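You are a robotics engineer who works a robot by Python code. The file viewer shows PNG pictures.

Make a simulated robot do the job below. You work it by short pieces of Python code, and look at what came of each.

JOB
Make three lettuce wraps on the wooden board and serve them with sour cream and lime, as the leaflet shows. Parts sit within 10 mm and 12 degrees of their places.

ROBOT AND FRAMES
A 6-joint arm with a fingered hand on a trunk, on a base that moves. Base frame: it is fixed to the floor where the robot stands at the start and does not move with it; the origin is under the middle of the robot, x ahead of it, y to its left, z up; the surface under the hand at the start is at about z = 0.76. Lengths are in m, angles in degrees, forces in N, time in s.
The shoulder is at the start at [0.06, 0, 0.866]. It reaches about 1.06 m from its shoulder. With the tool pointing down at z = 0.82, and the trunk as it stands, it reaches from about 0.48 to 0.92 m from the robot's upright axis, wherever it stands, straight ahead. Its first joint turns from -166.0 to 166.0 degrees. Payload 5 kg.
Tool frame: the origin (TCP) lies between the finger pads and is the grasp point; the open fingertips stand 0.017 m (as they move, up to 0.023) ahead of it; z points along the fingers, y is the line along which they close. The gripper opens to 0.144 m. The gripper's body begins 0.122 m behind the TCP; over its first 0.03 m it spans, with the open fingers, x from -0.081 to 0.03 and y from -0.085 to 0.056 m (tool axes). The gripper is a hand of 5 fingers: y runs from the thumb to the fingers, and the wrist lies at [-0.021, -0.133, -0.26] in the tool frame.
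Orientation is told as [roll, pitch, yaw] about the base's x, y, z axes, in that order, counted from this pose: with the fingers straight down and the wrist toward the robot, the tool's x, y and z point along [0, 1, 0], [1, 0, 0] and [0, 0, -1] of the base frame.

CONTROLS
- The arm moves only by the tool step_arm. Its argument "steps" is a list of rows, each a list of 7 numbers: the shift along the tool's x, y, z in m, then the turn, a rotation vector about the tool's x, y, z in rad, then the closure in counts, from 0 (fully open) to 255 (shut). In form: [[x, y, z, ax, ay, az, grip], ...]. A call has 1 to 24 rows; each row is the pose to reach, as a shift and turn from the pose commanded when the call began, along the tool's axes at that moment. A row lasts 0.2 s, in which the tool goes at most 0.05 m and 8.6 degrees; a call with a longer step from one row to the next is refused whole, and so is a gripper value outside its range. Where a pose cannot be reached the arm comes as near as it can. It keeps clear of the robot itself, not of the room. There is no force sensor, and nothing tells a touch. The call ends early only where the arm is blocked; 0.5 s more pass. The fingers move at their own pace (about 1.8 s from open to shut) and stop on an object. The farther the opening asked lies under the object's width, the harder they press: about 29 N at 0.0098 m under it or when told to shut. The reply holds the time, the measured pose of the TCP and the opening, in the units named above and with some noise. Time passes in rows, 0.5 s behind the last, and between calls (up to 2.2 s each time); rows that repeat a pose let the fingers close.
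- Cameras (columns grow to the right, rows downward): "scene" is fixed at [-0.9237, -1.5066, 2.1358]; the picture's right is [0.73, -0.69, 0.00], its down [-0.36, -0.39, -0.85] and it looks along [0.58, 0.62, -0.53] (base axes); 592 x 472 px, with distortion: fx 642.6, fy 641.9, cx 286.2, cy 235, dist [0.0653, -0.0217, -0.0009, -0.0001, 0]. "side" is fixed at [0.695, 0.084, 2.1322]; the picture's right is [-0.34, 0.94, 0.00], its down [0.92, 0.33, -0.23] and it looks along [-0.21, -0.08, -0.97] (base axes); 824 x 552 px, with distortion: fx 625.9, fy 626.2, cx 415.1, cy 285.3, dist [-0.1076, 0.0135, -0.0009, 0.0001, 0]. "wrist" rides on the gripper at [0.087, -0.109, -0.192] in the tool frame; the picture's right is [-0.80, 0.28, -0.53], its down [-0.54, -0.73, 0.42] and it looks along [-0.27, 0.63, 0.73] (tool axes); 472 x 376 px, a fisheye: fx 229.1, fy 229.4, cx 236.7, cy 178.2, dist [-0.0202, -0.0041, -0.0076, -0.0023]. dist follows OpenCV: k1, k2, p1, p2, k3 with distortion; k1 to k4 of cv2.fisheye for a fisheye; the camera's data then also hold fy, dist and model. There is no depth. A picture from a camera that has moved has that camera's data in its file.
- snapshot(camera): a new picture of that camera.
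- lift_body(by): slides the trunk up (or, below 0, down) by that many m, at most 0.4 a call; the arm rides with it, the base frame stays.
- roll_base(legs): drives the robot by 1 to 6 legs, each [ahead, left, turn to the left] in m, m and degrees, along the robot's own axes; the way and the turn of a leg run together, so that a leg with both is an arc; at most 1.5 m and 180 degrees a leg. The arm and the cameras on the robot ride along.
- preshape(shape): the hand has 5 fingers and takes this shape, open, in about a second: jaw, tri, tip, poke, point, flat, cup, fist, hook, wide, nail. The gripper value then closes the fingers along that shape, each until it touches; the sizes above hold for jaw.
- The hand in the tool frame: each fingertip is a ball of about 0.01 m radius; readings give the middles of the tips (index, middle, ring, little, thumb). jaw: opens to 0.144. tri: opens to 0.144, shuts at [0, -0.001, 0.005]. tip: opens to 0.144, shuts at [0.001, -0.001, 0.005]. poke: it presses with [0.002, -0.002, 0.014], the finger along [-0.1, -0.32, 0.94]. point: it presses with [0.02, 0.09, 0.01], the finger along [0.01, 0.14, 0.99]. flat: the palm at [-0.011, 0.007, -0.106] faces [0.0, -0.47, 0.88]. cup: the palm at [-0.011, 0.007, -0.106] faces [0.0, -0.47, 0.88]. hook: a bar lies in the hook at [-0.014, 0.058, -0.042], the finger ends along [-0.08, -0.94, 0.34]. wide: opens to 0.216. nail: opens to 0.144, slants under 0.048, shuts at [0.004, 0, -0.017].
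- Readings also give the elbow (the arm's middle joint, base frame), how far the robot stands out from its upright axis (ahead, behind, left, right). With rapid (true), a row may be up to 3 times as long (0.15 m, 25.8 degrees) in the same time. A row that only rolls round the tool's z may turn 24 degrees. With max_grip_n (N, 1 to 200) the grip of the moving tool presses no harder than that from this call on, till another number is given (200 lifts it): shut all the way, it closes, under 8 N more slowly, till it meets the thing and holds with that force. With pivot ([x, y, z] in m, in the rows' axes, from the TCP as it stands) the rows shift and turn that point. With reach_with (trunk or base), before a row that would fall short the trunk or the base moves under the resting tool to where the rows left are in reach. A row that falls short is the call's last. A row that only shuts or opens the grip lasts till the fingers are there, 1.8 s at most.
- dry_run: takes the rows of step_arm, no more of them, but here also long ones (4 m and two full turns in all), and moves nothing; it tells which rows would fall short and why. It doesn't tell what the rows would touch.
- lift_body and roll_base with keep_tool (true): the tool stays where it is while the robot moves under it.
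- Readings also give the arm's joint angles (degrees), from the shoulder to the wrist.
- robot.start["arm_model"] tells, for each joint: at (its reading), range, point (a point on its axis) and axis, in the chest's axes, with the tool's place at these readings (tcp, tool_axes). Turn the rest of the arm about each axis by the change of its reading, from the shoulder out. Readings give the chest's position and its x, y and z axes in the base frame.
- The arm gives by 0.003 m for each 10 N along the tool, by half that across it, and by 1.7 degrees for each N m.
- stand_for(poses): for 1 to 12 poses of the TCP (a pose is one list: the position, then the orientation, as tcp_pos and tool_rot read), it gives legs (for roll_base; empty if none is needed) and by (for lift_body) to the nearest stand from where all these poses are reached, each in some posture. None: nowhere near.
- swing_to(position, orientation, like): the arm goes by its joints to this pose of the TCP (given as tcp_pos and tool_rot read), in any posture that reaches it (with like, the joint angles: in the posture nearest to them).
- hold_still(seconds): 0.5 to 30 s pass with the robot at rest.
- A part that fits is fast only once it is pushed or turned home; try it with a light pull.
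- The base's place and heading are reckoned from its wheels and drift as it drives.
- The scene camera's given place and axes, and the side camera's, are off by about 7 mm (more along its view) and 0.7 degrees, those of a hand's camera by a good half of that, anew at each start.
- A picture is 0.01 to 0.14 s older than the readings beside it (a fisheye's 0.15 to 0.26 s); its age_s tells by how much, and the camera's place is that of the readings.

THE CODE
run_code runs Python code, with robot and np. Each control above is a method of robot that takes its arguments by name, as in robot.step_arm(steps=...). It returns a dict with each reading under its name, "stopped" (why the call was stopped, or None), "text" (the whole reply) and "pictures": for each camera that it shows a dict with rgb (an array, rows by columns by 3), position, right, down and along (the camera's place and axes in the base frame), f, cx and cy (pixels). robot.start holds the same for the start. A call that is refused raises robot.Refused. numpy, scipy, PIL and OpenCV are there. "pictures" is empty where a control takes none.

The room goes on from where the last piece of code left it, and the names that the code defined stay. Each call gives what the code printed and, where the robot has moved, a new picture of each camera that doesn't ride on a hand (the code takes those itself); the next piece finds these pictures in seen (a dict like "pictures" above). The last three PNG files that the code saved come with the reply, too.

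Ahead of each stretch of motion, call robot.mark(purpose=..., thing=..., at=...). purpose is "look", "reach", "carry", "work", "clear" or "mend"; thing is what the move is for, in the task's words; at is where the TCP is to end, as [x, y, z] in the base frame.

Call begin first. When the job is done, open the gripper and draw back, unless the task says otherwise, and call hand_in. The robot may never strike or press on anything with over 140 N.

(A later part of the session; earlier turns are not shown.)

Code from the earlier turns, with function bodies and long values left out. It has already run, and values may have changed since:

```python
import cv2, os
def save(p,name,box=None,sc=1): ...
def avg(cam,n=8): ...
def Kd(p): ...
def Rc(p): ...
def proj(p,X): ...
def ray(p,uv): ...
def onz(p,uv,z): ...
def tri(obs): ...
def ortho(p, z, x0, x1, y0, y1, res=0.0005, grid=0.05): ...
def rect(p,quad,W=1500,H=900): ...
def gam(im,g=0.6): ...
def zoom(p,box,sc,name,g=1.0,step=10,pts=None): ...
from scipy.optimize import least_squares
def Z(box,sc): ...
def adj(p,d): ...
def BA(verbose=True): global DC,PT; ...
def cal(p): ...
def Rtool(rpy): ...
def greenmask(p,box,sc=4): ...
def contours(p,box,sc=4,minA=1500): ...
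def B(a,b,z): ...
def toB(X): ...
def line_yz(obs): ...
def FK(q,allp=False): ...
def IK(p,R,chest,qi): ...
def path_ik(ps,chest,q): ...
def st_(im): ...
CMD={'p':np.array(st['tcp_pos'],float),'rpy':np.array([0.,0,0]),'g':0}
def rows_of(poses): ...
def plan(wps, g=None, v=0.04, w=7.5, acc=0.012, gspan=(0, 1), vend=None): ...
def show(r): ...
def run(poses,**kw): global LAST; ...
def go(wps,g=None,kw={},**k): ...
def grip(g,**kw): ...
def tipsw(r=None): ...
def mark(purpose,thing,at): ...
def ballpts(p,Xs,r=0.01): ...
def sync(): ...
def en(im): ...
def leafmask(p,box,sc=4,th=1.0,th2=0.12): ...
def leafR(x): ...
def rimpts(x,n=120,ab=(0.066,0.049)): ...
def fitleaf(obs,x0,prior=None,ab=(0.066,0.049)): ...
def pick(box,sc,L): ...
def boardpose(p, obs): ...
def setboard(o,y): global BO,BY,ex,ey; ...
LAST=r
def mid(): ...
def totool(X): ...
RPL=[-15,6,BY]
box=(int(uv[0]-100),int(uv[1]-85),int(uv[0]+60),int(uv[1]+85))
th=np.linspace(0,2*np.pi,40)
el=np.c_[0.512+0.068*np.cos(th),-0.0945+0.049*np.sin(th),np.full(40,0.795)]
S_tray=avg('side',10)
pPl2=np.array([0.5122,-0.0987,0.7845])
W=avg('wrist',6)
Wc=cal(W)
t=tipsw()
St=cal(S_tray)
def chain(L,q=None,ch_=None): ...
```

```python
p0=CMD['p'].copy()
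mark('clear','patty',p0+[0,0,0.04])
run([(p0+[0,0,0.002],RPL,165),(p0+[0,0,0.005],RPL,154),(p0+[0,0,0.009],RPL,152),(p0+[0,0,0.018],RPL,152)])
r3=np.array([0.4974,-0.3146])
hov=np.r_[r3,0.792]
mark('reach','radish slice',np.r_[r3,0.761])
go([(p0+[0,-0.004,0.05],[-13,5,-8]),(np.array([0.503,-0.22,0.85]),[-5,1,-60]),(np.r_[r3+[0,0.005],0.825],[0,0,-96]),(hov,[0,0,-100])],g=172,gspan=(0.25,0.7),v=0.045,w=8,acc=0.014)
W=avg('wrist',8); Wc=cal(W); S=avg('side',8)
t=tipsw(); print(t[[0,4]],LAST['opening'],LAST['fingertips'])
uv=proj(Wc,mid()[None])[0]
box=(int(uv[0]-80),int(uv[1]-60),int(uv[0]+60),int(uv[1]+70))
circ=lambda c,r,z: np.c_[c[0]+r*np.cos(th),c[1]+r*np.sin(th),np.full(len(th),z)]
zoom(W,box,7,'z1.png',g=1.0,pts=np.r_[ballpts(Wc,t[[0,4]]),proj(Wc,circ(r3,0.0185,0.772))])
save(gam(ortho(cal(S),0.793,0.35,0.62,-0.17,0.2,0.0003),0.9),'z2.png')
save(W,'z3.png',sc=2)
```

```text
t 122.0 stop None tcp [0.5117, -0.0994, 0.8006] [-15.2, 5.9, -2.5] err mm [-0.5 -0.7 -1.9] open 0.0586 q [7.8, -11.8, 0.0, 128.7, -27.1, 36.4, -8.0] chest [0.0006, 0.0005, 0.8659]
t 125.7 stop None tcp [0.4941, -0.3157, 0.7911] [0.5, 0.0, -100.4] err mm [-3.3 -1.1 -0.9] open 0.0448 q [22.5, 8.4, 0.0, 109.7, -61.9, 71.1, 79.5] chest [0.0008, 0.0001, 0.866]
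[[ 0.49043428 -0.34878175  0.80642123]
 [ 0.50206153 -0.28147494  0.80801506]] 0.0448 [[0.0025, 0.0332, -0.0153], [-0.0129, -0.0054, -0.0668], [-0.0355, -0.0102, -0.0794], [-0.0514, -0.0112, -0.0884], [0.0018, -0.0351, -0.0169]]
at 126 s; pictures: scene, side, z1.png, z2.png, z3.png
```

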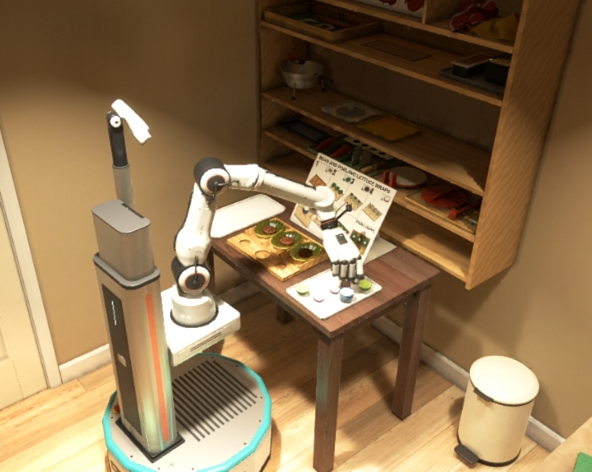

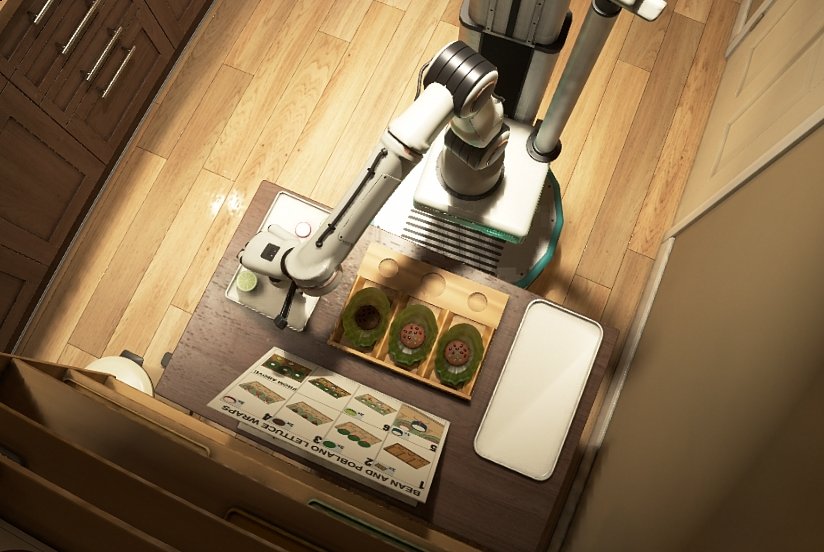

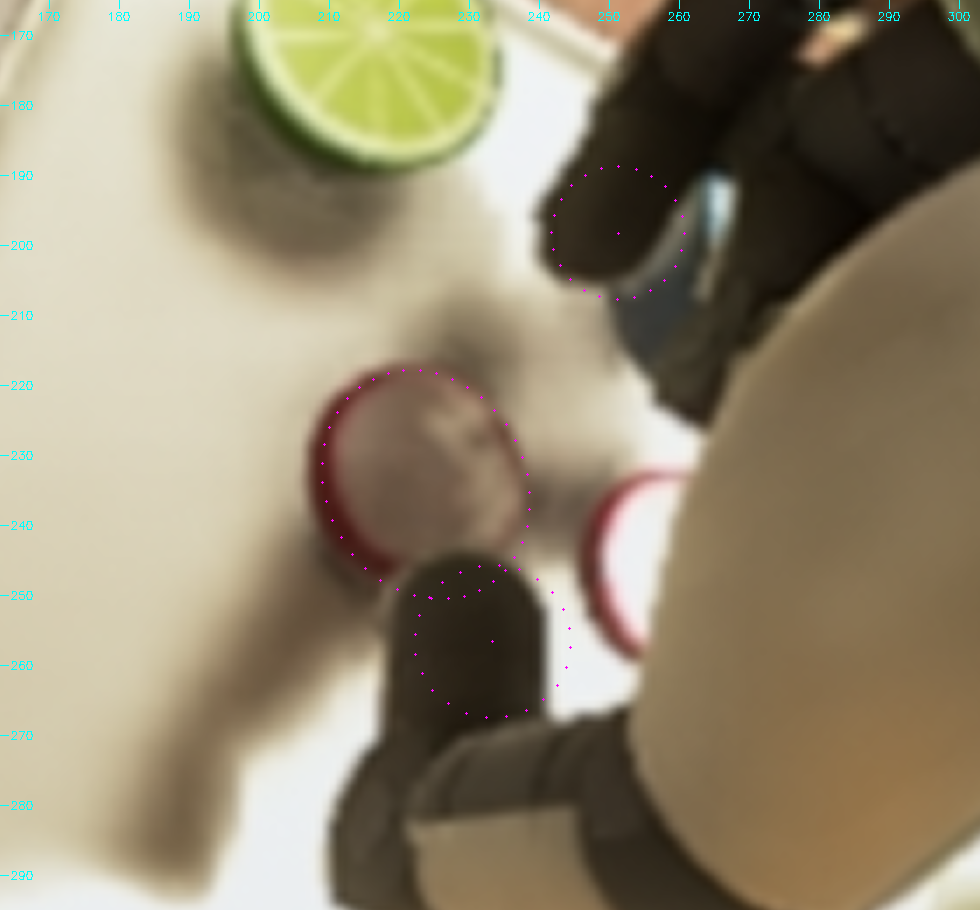

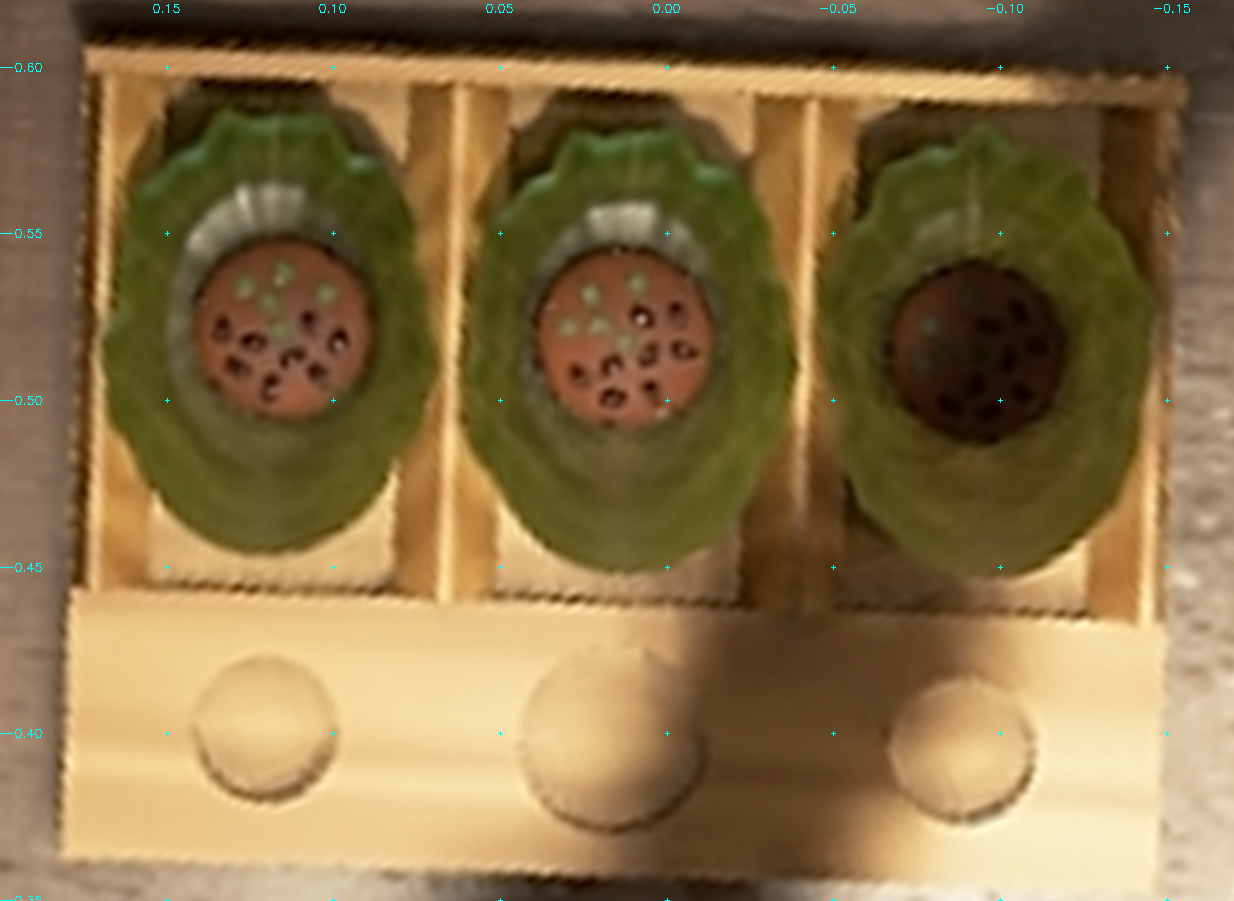

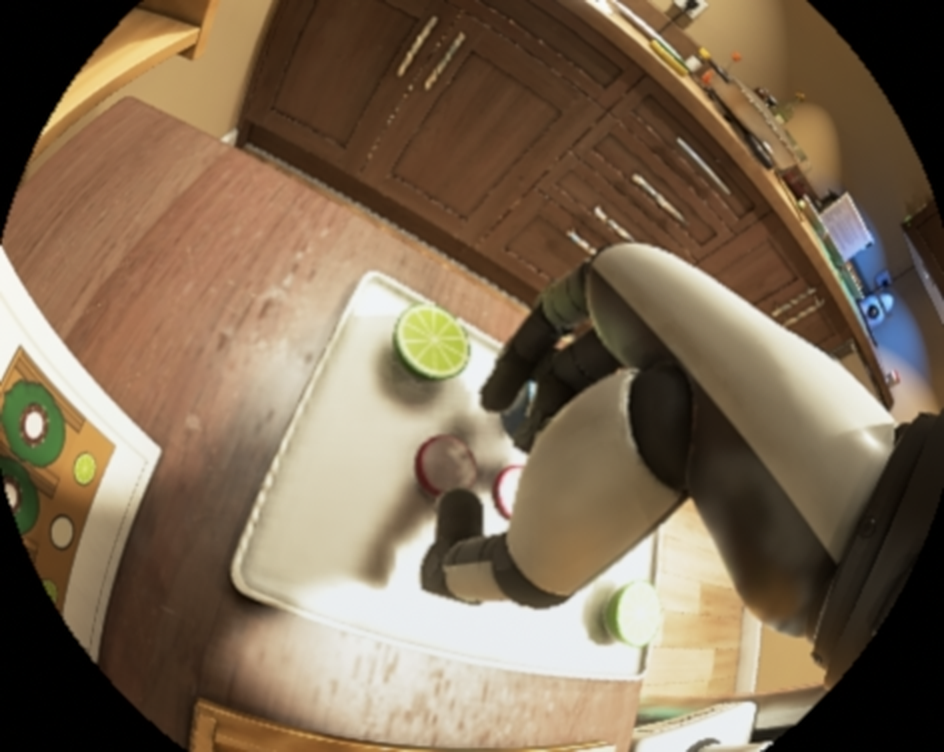

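```python
sync()
RR=[0,0,-100]
mt=np.array([0.002,-0.001,0])
pg=np.r_[r3,0.7605]-Rtool(RR)@mt
print(pg)
mark('reach','radish slice',pg)
go([(pg+[0,0,0.014],RR),(pg,RR)],v=0.014,acc=0.006,vend=0.002)
W=avg('wrist',6); Wc=cal(W)
t=tipsw(); print(t[[0,4]],mid(),LAST['opening'],LAST['fingertips'])
zoom(W,box,7,'z1.png',g=0.7,pts=np.r_[ballpts(Wc,t[[0,4]]),proj(Wc,circ(r3,0.0185,0.772))])
```

```text
[ 0.49525674 -0.31523751  0.7605    ]
t 127.1 stop None tcp [0.4944, -0.3157, 0.761] [-0.3, -0.2, -99.9] err mm [-0.9 -0.5  0.5] open 0.0448 q [22.3, 10.9, 0.0, 111.2, -62.7, 68.1, 83.0] chest [0.0009, 0.0001, 0.866]
[[ 0.49124282 -0.34879645  0.7764025 ]
 [ 0.50230515 -0.28138947  0.77776772]] [ 0.49677399 -0.31509296  0.77708511] 0.0448 [[0.0025, 0.0332, -0.0153], [-0.0129, -0.0054, -0.0668], [-0.0355, -0.0102, -0.0794], [-0.0514, -0.0112, -0.0884], [0.0018, -0.0351, -0.0169]]
at 127 s; pictures: scene, side, z1.png
```

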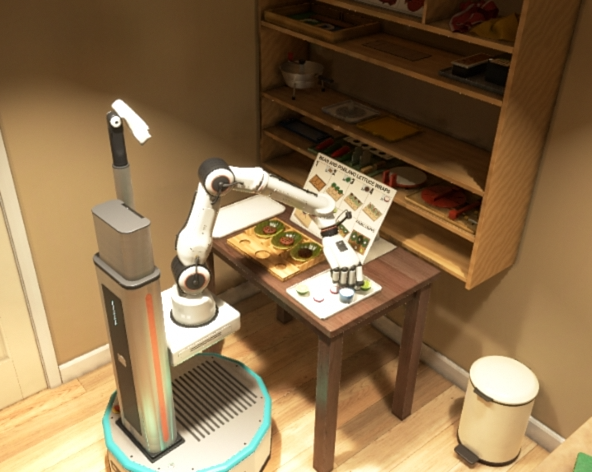

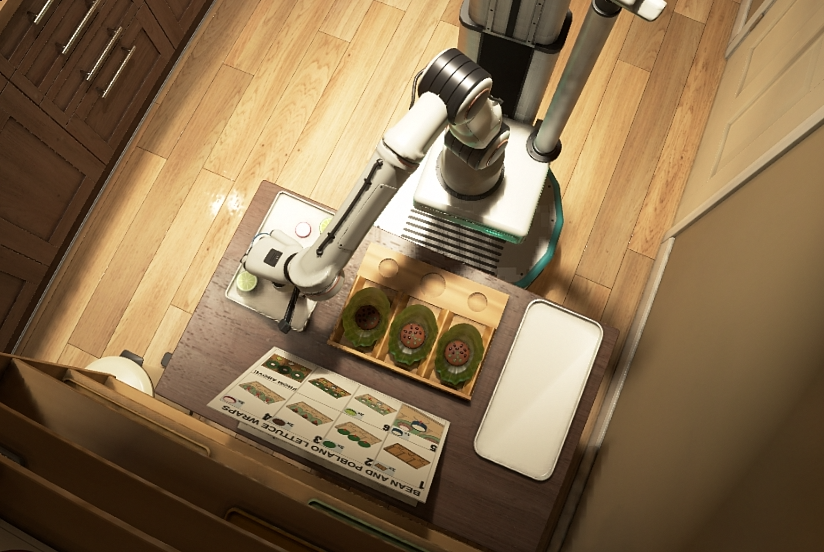

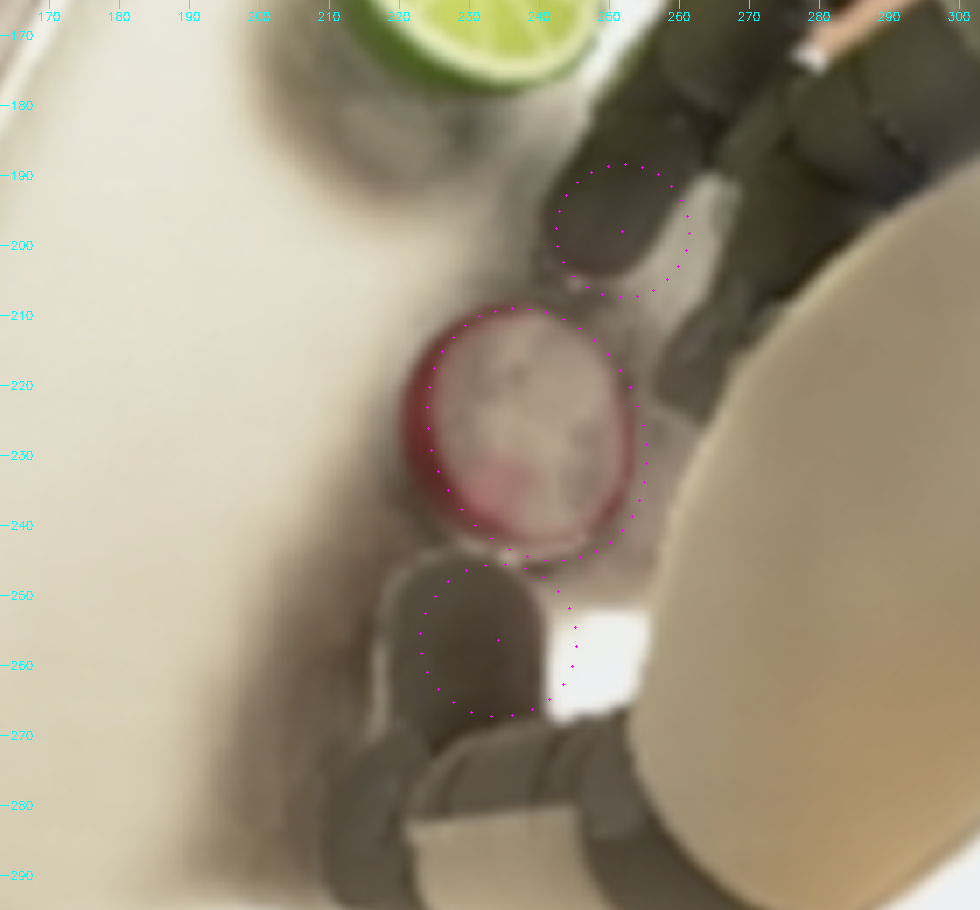

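```python
run([(CMD['p']+[0.0005,0.0003,-0.003],RR,CMD['g'])])
e=np.array(LAST['tcp_pos'])-CMD['p']; print(e,LAST['fingertips'])
if e[2]<0.0015:
    run([(CMD['p']+[0,0,-0.002],RR,CMD['g'])]); print(np.array(LAST['tcp_pos'])-CMD['p'],LAST['fingertips'])
mark('reach','radish slice',CMD['p'])
grip(225,max_grip_n=5)
W=avg('wrist',6); Wc=cal(W)
t=tipsw(); print(t[[0,4]],mid(),LAST['opening'],LAST['fingertips'])
zoom(W,box,7,'z1.png',g=0.7,pts=np.r_[ballpts(Wc,t[[0,4]]),proj(Wc,circ(r3,0.0185,0.772))])
```

```text
t 127.5 stop None tcp [0.4948, -0.3159, 0.7601] [-0.3, -0.2, -99.8] err mm [-1.  -1.   2.6] open 0.0452 q [22.3, 11.0, 0.0, 111.2, -62.9, 67.9, 83.3] chest [0.0007, 0.0002, 0.866]
[-0.00095674 -0.00096249  0.0026    ] [[0.0025, 0.0332, -0.0153], [-0.0129, -0.0054, -0.0668], [-0.0355, -0.0102, -0.0794], [-0.0514, -0.0112, -0.0884], [0.0018, -0.0351, -0.0169]]
t 128.2 stop None tcp [0.495, -0.316, 0.7598] [-0.3, -0.2, -99.8] err mm [-0.8 -1.1  2.3] open 0.0349 q [22.3, 11.0, 0.0, 111.2, -62.9, 67.9, 83.5] chest [0.0008, 0.0001, 0.8659]
[[ 0.49368859 -0.34169721  0.77547334]
 [ 0.50328007 -0.28976426  0.77758585]] [ 0.49848433 -0.31573073  0.7765296 ] 0.0349 [[0.003, 0.0256, -0.0156], [-0.0123, -0.005, -0.0674], [-0.0355, -0.0102, -0.0794], [-0.0514, -0.0112, -0.0884], [0.0036, -0.0272, -0.0179]]
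at 128 s; pictures: scene, side, z1.png
```

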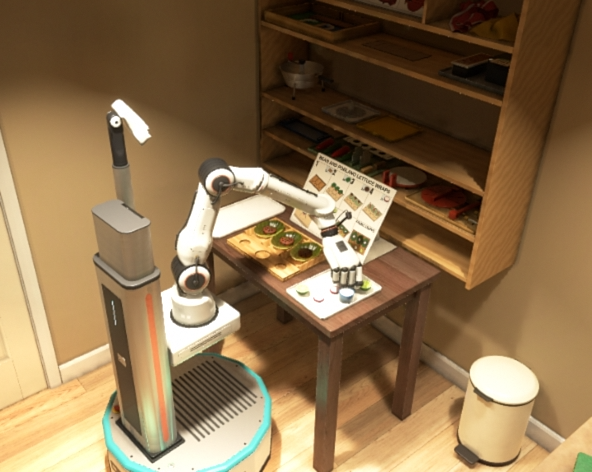

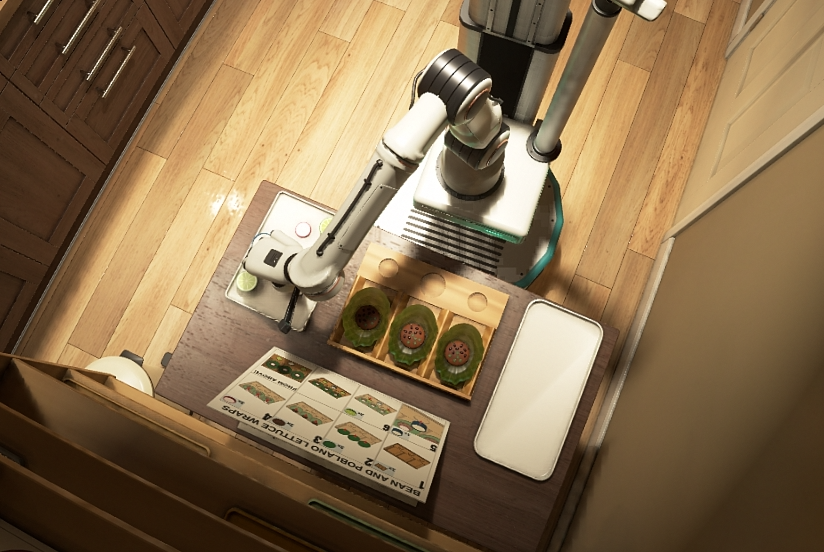

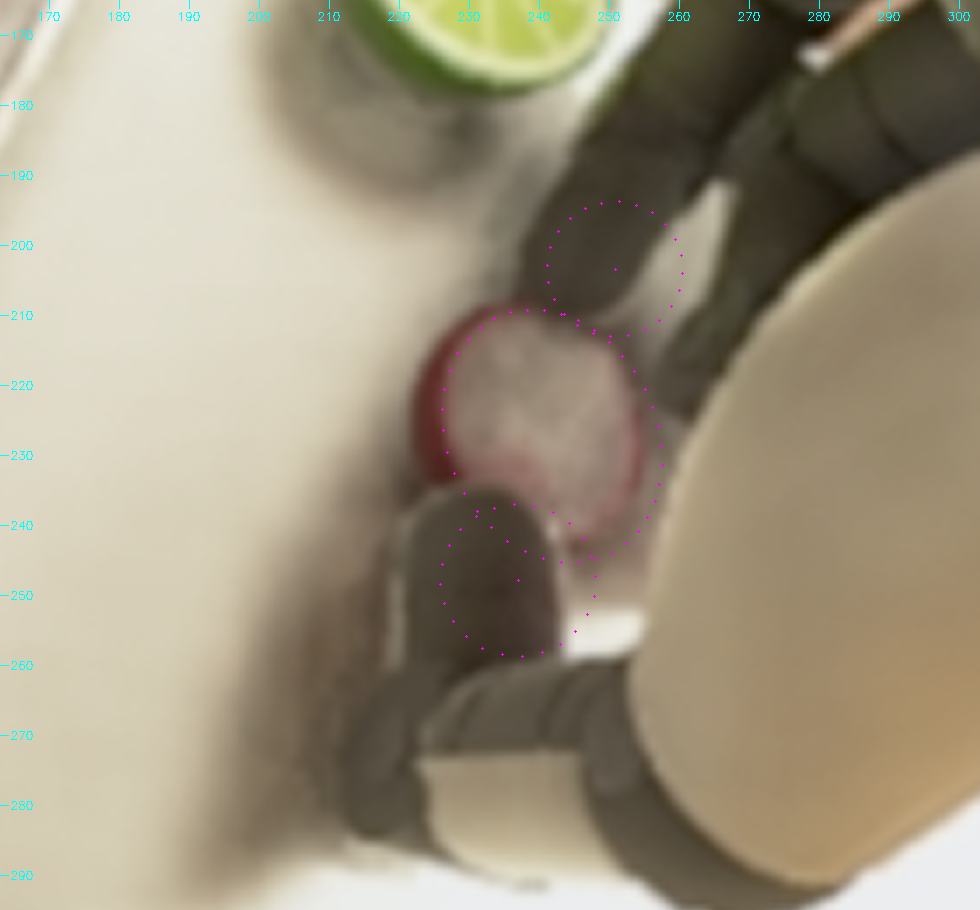

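```python
p0=CMD['p'].copy(); Pg=np.array(LAST['tcp_pos'])
mark('carry','radish slice',[0.521,0.115,0.79])
run([(p0+[0,0,z],RR,225) for z in (0.005,0.012,0.020,0.028,0.036,0.044)])
W=avg('wrist',6); Wc=cal(W)
t=tipsw(); print(t[[0,4]],mid(),LAST['opening'],LAST['fingertips'])
dP=np.array(LAST['tcp_pos'])-Pg
zoom(W,box,7,'z1.png',g=0.7,pts=np.r_[ballpts(Wc,t[[0,4]]),proj(Wc,circ(r3,0.0185,0.772)+dP)])
```

```text
t 129.8 stop None tcp [0.4958, -0.3147, 0.8013] [-0.2, 0.0, -100.0] err mm [ 0.   0.2 -0.2] open 0.0306 q [22.3, 8.2, 0.0, 108.3, -62.1, 73.0, 77.1] chest [0.0008, 0.0002, 0.866]
[[ 0.49390143 -0.3390401   0.81759187]
 [ 0.50376309 -0.28889067  0.81858838]] [ 0.49883226 -0.31396539  0.81809012] 0.0306 [[0.0023, 0.0243, -0.0163], [-0.0113, -0.0041, -0.0778], [-0.0357, -0.0094, -0.0882], [-0.0519, -0.0093, -0.0961], [0.0033, -0.0268, -0.0173]]
at 130 s; pictures: scene, side, z1.png
```

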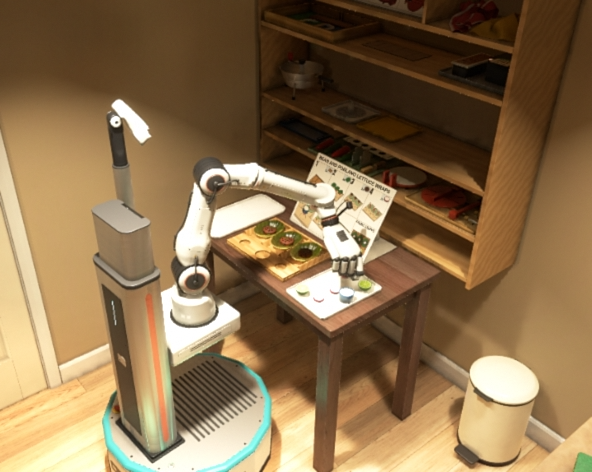

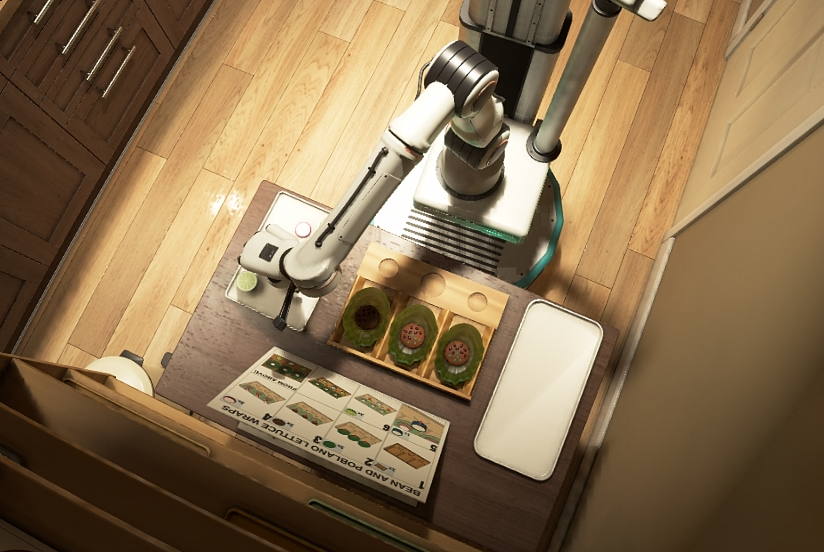

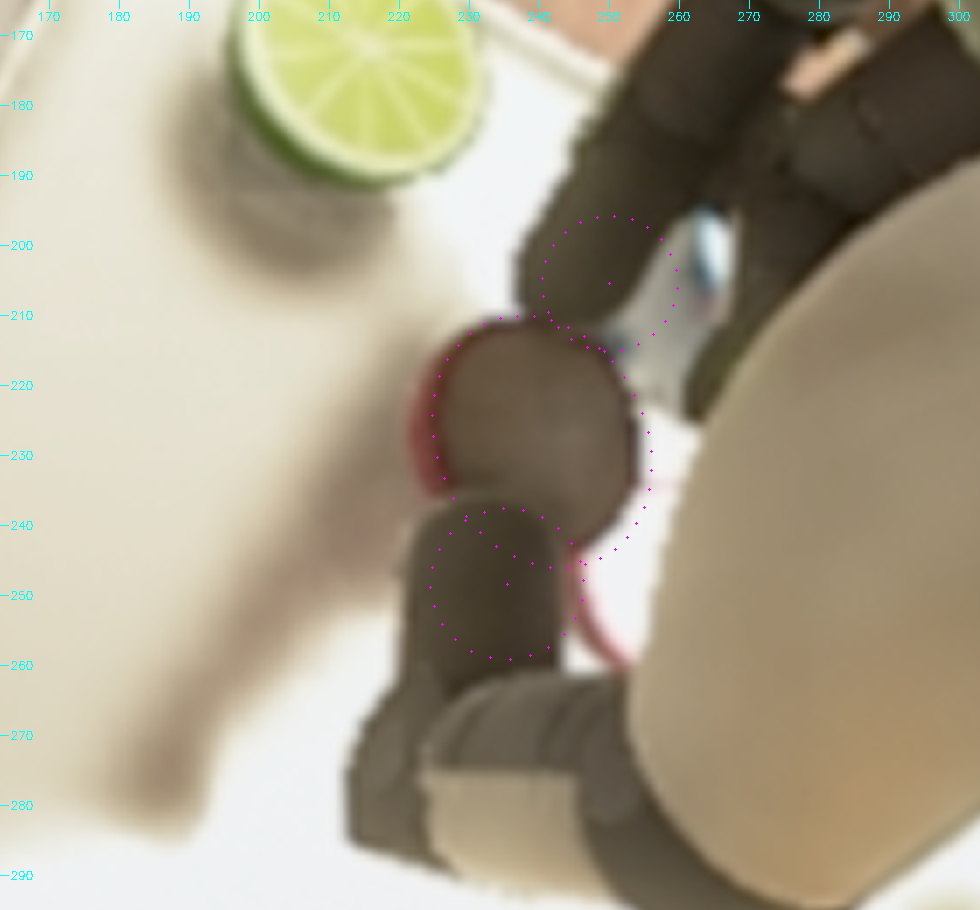

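```python
rt=np.array([0.002,-0.0015,-0.0057])   # underside centre of the slice in tool axes
RPL=[0,4,-80]
PL=np.array([0.521,0.1148]); PM=np.array([0.518,0.0125]); PR=np.array([0.5148,-0.093])
pPl=np.r_[PL,0.796]-Rtool(RPL)@rt; print(pPl)
hov=pPl+[0,0,0.024]
mark('carry','radish slice',pPl)
poses=plan([(np.array([0.498,-0.27,0.832]),[0,0.5,-98]),(np.array([0.515,0.06,0.84]),[0,3.5,-82]),(hov,RPL)],v=0.045,acc=0.012)
print(robot.dry_run(steps=rows_of(poses+[(pPl,RPL,225)]))['text'][:60])
run(poses)
W=avg('wrist',8); Wc=cal(W)
t=tipsw(); print(t[[0,4]],mid(),LAST['opening'])
box=(150,150,310,310)
R=Rtool(LAST['tool_rot']); P=np.array(LAST['tcp_pos'])
rc=P+R@(rt+[0,0,-0.006]); rcirc=rc+0.018*(np.cos(th)[:,None]*R[:,0]+np.sin(th)[:,None]*R[:,1])
zoom(W,box,6,'z1.png',g=0.7,pts=np.r_[proj(Wc,rcirc),proj(Wc,circ(PL,0.027,0.792))])
save(W,'z3.png',sc=2)
```

```text
[0.51922118 0.11337066 0.79020925]
every row is in reach
fingertips at the last pose, as now be
t 132.9 stop None tcp [0.52, 0.1144, 0.8141] [-0.5, 3.7, -80.1] err mm [ 0.8  1.  -0.1] open 0.031 q [-28.0, 7.5, 0.0, 106.1, -60.7, 95.9, 88.4] chest [0.0008, 0.0011, 0.866]
[[0.52855891 0.09002298 0.82854908]
 [0.51875683 0.1398698  0.83344642]] [0.52365787 0.11494639 0.83099775] 0.031
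at 133 s; pictures: scene, side, z1.png, z3.png
```

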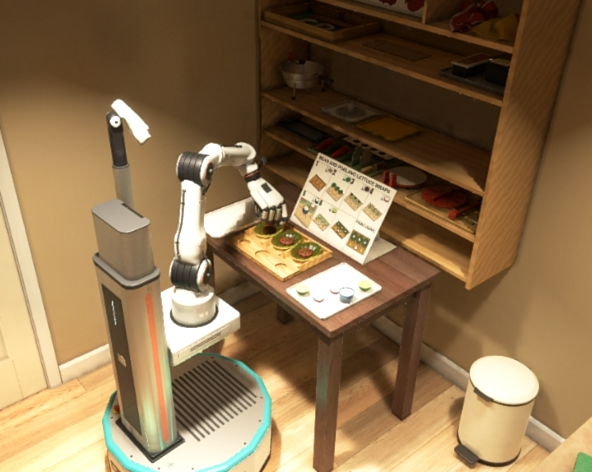

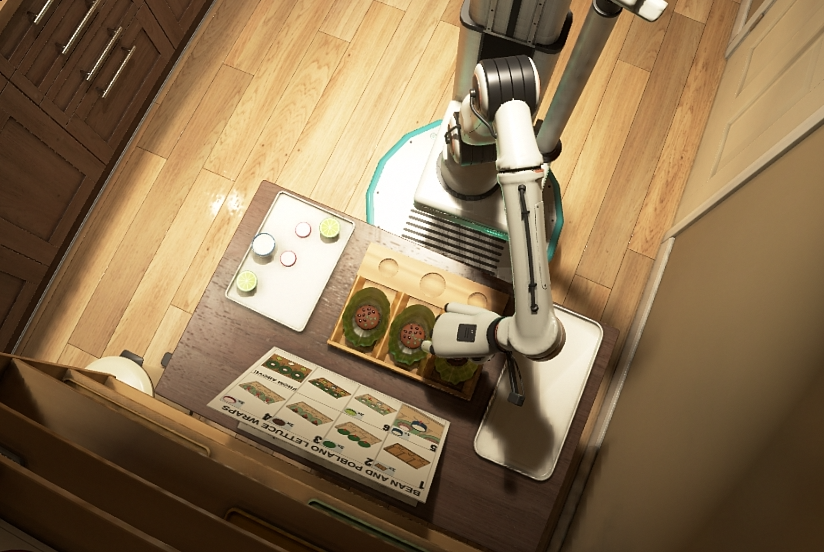

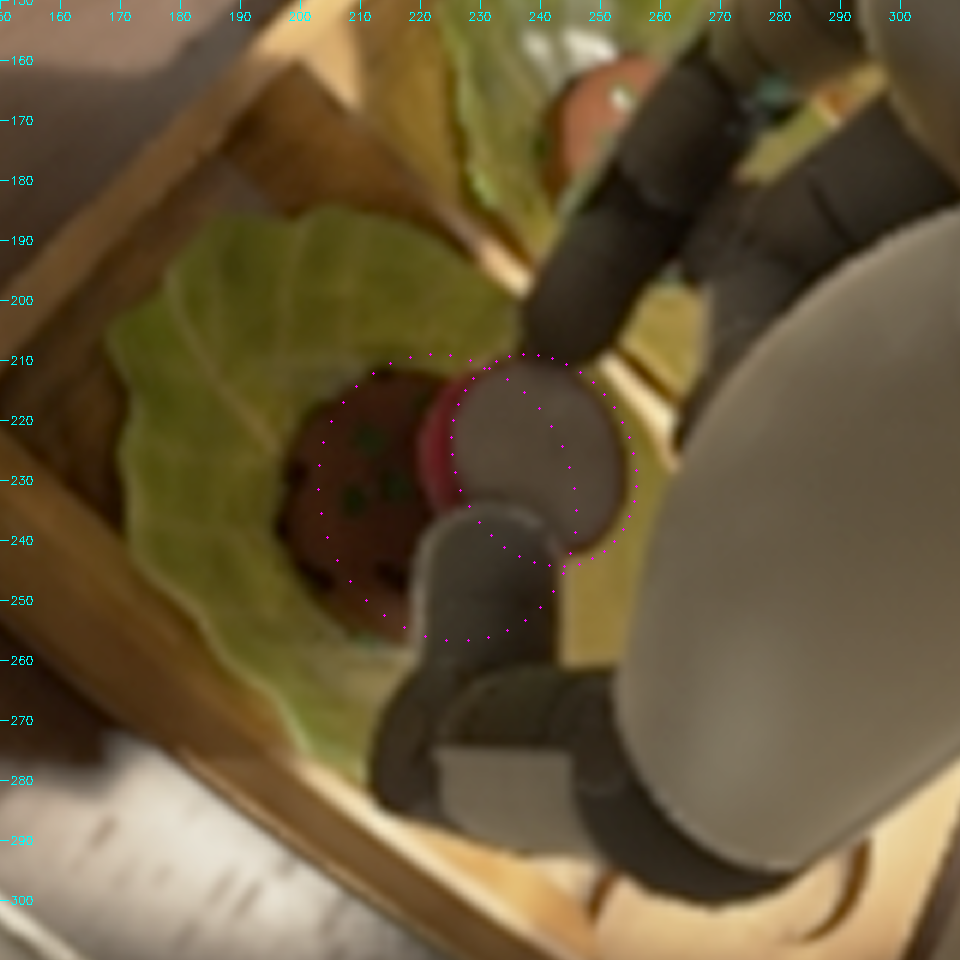

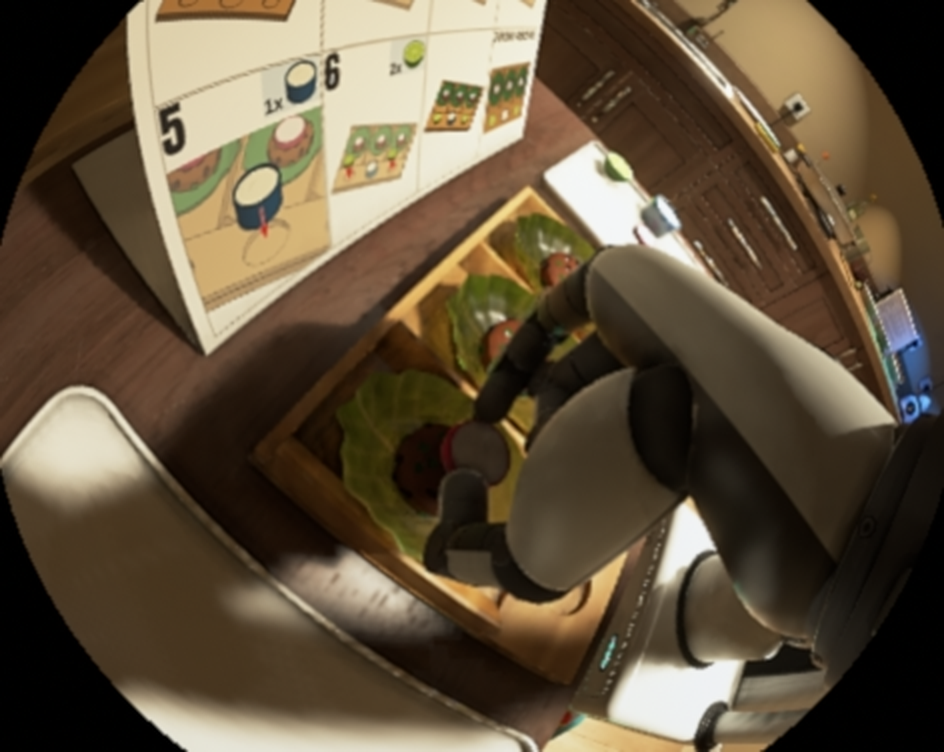

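```python
sync()
pPl=np.r_[0.521,0.1156,0.7955]-Rtool(RPL)@rt
go([(pPl+[0,0,0.010],RPL),(pPl,RPL)],v=0.010,acc=0.005,vend=0.0015)
W=avg('wrist',8); Wc=cal(W)
t=tipsw(); print(t[[0,4]],mid(),LAST['opening'])
R=Rtool(LAST['tool_rot']); P=np.array(LAST['tcp_pos'])
rc=P+R@(rt+[0,0,-0.006]); rcirc=rc+0.018*(np.cos(th)[:,None]*R[:,0]+np.sin(th)[:,None]*R[:,1])
zoom(W,box,6,'z1.png',g=0.6,pts=np.r_[proj(Wc,rcirc),proj(Wc,circ(PL,0.027,0.792))])
```

```text
t 134.4 stop None tcp [0.5191, 0.1135, 0.7909] [0.0, 4.3, -80.1] err mm [-0.1 -0.7  1.2] open 0.031 q [-27.9, 8.1, 0.0, 108.7, -59.0, 91.3, 92.3] chest [0.0008, 0.001, 0.866]
[[0.5275469  0.08894849 0.8051177 ]
 [0.5177402  0.13874034 0.81053711]] [0.52264355 0.11384441 0.80782741] 0.031
at 134 s; pictures: scene, side, z1.png
```

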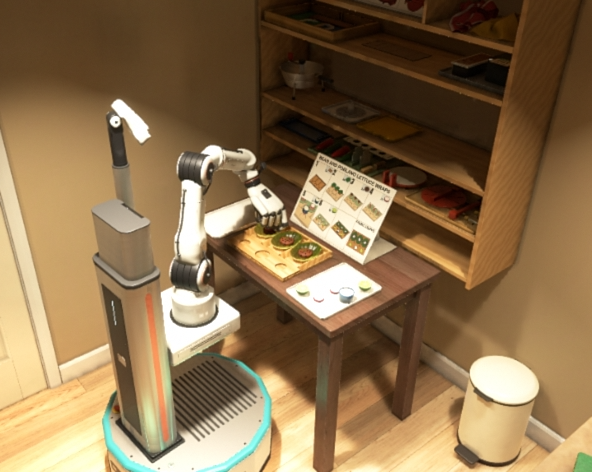

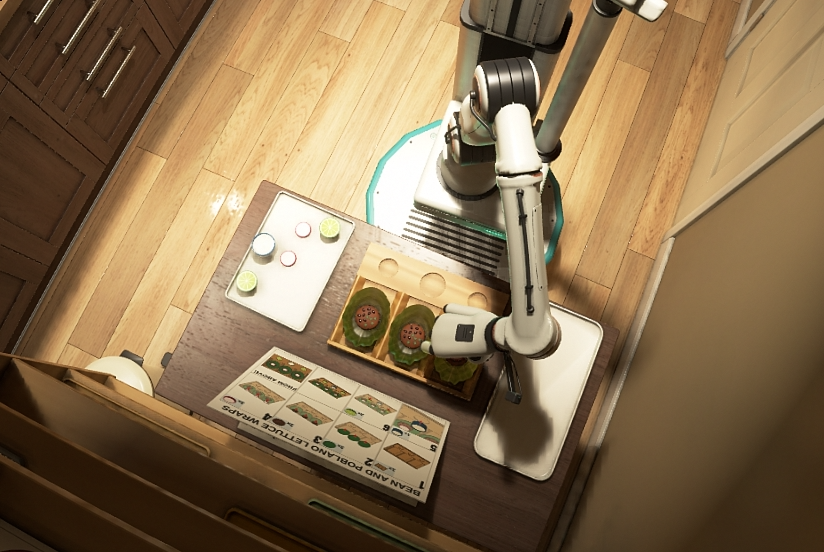

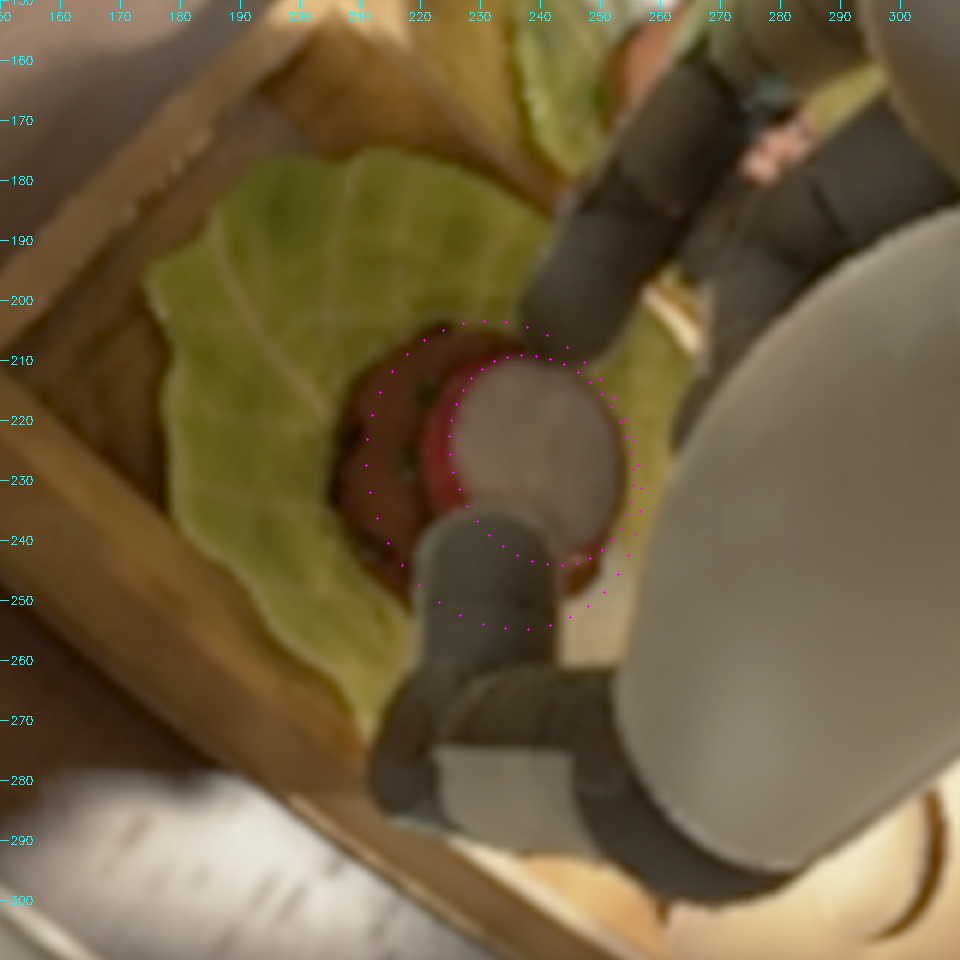

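```python
p0=CMD['p'].copy()
run([(p0+[0.0005,0.0005,-0.002],RPL,225),(p0+[0.001,0.001,-0.004],RPL,225)])
W=avg('wrist',8); Wc=cal(W)
t=tipsw(); print(t[[0,4]],mid(),LAST['opening'])
R=Rtool(LAST['tool_rot']); P=np.array(LAST['tcp_pos'])
rc=P+R@(rt+[0,0,-0.006]); rcirc=rc+0.018*(np.cos(th)[:,None]*R[:,0]+np.sin(th)[:,None]*R[:,1])
zoom(W,box,6,'z1.png',g=0.6,pts=np.r_[proj(Wc,rcirc),proj(Wc,circ(PL,0.027,0.792))])
```

```text
t 135.1 stop None tcp [0.5204, 0.1133, 0.7886] [0.1, 4.2, -80.1] err mm [ 0.2 -1.9  2.9] open 0.0316 q [-28.0, 8.4, 0.0, 108.7, -59.1, 91.1, 92.7] chest [0.0006, 0.001, 0.8661]
[[0.52893504 0.08865758 0.80326131]
 [0.51868499 0.13864088 0.80920991]] [0.52381001 0.11364923 0.80623561] 0.0316
at 135 s; pictures: scene, side, z1.png
```

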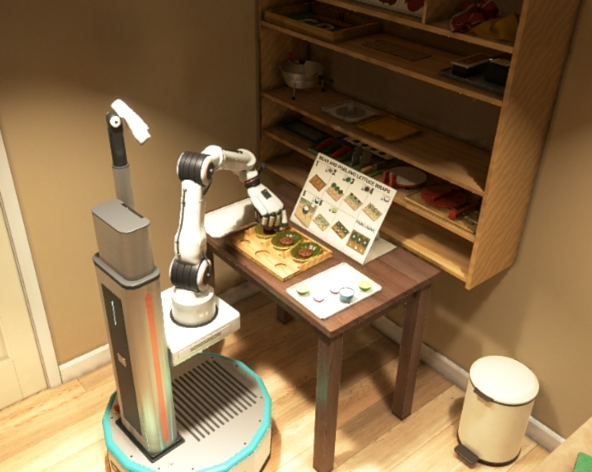

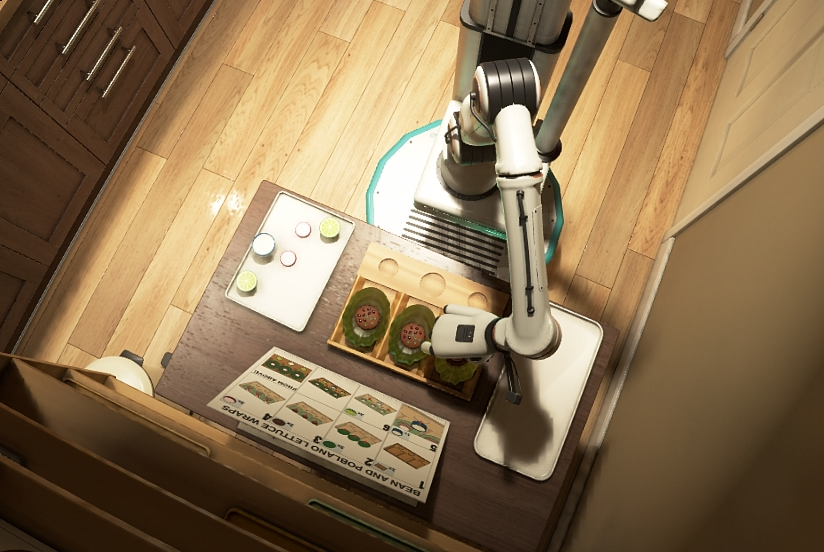

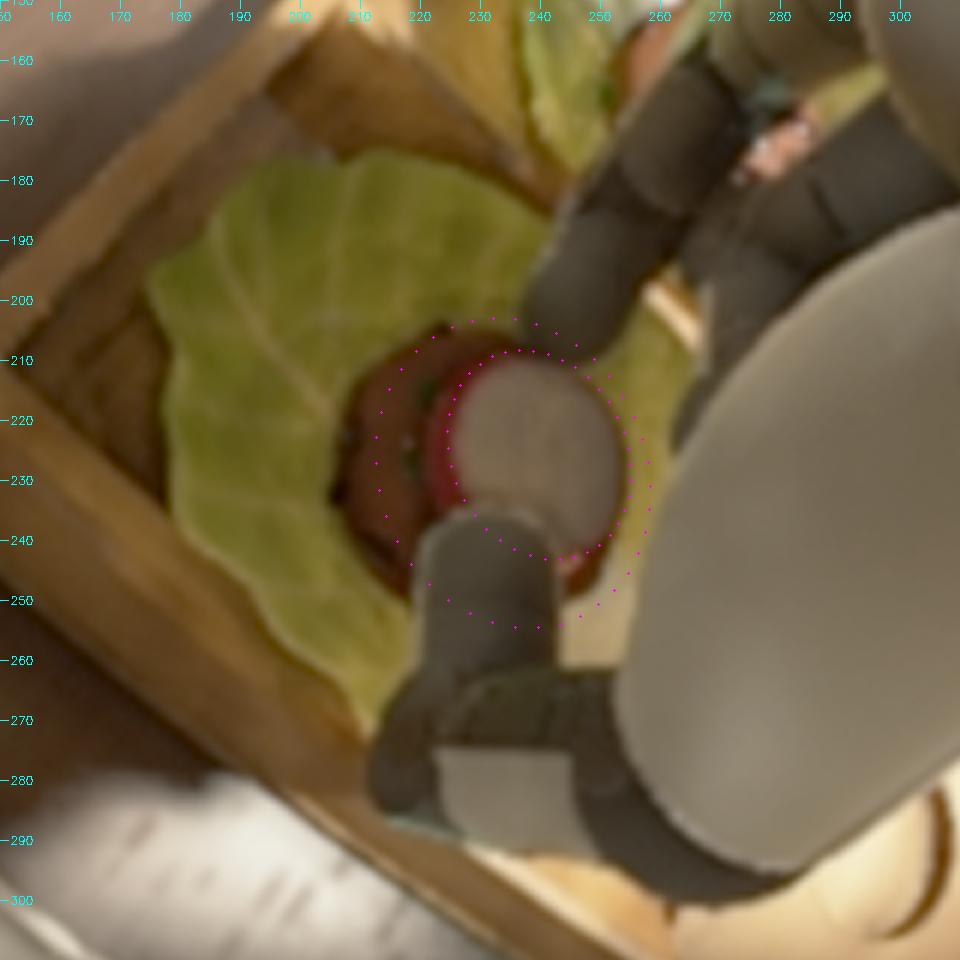

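```python
from scipy.spatial import ConvexHull
def silfit(Wc,pts,levels,c0):
    # levels: [(z,r)]; fits xy so that the hull of the projected circles passes through pts
    tt=np.linspace(0,2*np.pi,90,endpoint=False)
    def hull(c):
        X=np.concatenate([np.c_[c[0]+r*np.cos(tt),c[1]+r*np.sin(tt),np.full(90,z)] for z,r in levels])
        U=proj(Wc,X); return U[ConvexHull(U).vertices]
    def res(c):
        H=hull(c).astype(np.float32); return [cv2.pointPolygonTest(H,(float(u),float(v)),True) for u,v in pts]
    so=least_squares(res,c0,diff_step=None,x_scale=0.001,jac=lambda c:np.stack([(np.array(res(c+d))-np.array(res(c-d)))/0.001 for d in (np.array([0.0005,0]),np.array([0,0.0005]))],1))
    return so.x,np.round(so.fun,1),hull(so.x)
pp=[(206.5,228),(207,238),(211.5,246),(230,205),(222,206),(213,211),(208,219),(252,240),(249,247),(245,250)]
for lv in ([(0.782,0.026),(0.795,0.026)],[(0.782,0.024),(0.785,0.027),(0.791,0.027),(0.795,0.023)]):
    c,r_,H=silfit(Wc,pp,lv,PL.copy()); print(c,r_)
pr=[(221.5,226),(223,217),(228,211),(236,208.5),(246,211),(252,218),(254.5,228),(252,237),(247,243),(223.5,234)]
c2,r_,H2=silfit(Wc,pr,[(0.795,0.0178),(0.801,0.0178)],PL.copy()); print(c2,r_)
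zoom(W,(190,190,270,270),12,'z1.png',g=0.6,pts=np.r_[H,H2])
```

```text
[0.52432649 0.11788773] [1.3 0.1 0.  1.9 0.8 0.2 1.  2.3 1.1 1.3]
[0.52402809 0.11839986] [ 1.1 -0.1  0.1  1.1  1.   0.5  0.9  1.4  1.   1.9]
[0.5227565  0.11507871] [ 0.5  0.1 -0.5  0.1 -0.1  0.2  0.4  0.5 -0.7  0.3]
at 135 s; pictures: z1.png
```

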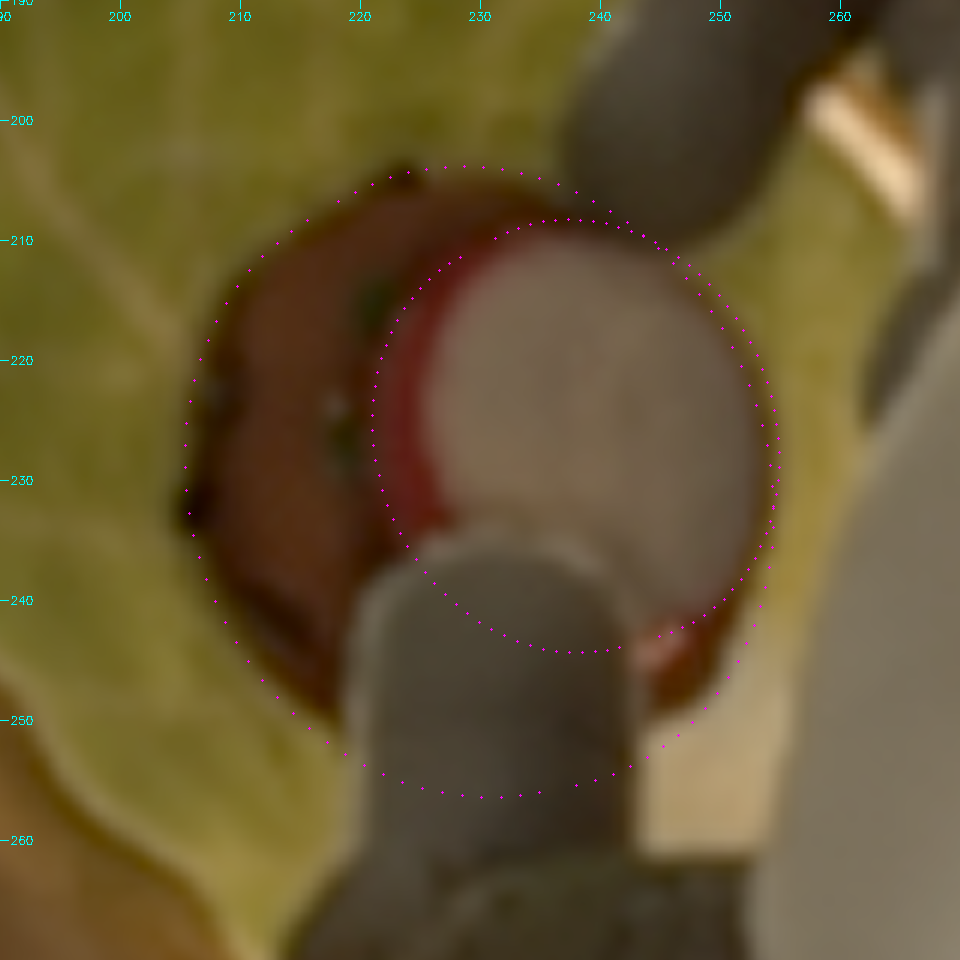

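```python
p0=CMD['p'].copy()
mark('clear','radish slice',p0+[0,0,0.04])
run([(p0+[0,0,0.003],RPL,200),(p0+[0,0,0.005],RPL,182),(p0+[0,0,0.009],RPL,174),(p0+[0,0,0.018],RPL,172)])
r1=np.array([0.3705,-0.3070]); RR=[0,0,-115]
hov=np.r_[r1,0.790]-Rtool(RR)@mt
mark('reach','radish slice',np.r_[r1,0.759])
go([(p0+[-0.004,-0.012,0.052],[0,3,-82]),(np.array([0.45,-0.10,0.855]),[0,1,-98]),(np.r_[r1+[0.004,0.012],0.83],[0,0,-113]),(hov,RR)],g=172,v=0.048,w=8,acc=0.014)
W=avg('wrist',8); Wc=cal(W); S=avg('side',8)
t=tipsw(); print(t[[0,4]],mid(),LAST['opening'],LAST['fingertips'])
box=(170,170,300,290)
zoom(W,box,7,'z1.png',g=1.0,pts=np.r_[ballpts(Wc,t[[0,4]]),proj(Wc,circ(r1,0.018,0.771))])
save(gam(ortho(cal(S),0.797,0.35,0.62,-0.17,0.2,0.0003),0.9),'z2.png')
```

```text
t 136.4 stop None tcp [0.5201, 0.1151, 0.8031] [0.1, 4.4, -80.0] err mm [-0.1 -0.1 -0.6] open 0.0431 q [-27.9, 7.5, 0.0, 107.5, -59.5, 93.2, 90.4] chest [0.0008, 0.0011, 0.8659]
t 139.6 stop None tcp [0.3673, -0.3076, 0.7877] [-0.1, 0.8, -114.9] err mm [-1.  -0.5 -2.3] open 0.0438 q [27.8, -4.2, 0.0, 124.3, -62.3, 76.2, 85.4] chest [0.0005, 0.0002, 0.866]
[[ 0.35573716 -0.33875322  0.80363448]
 [ 0.383601   -0.27706566  0.80518089]] [ 0.36966908 -0.30790944  0.80440768] 0.0438 [[0.0026, 0.0329, -0.0164], [-0.0121, -0.0059, -0.0669], [-0.035, -0.0099, -0.0781], [-0.0523, -0.0109, -0.0881], [0.0019, -0.0348, -0.017]]
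at 140 s; pictures: scene, side, z1.png, z2.png
```

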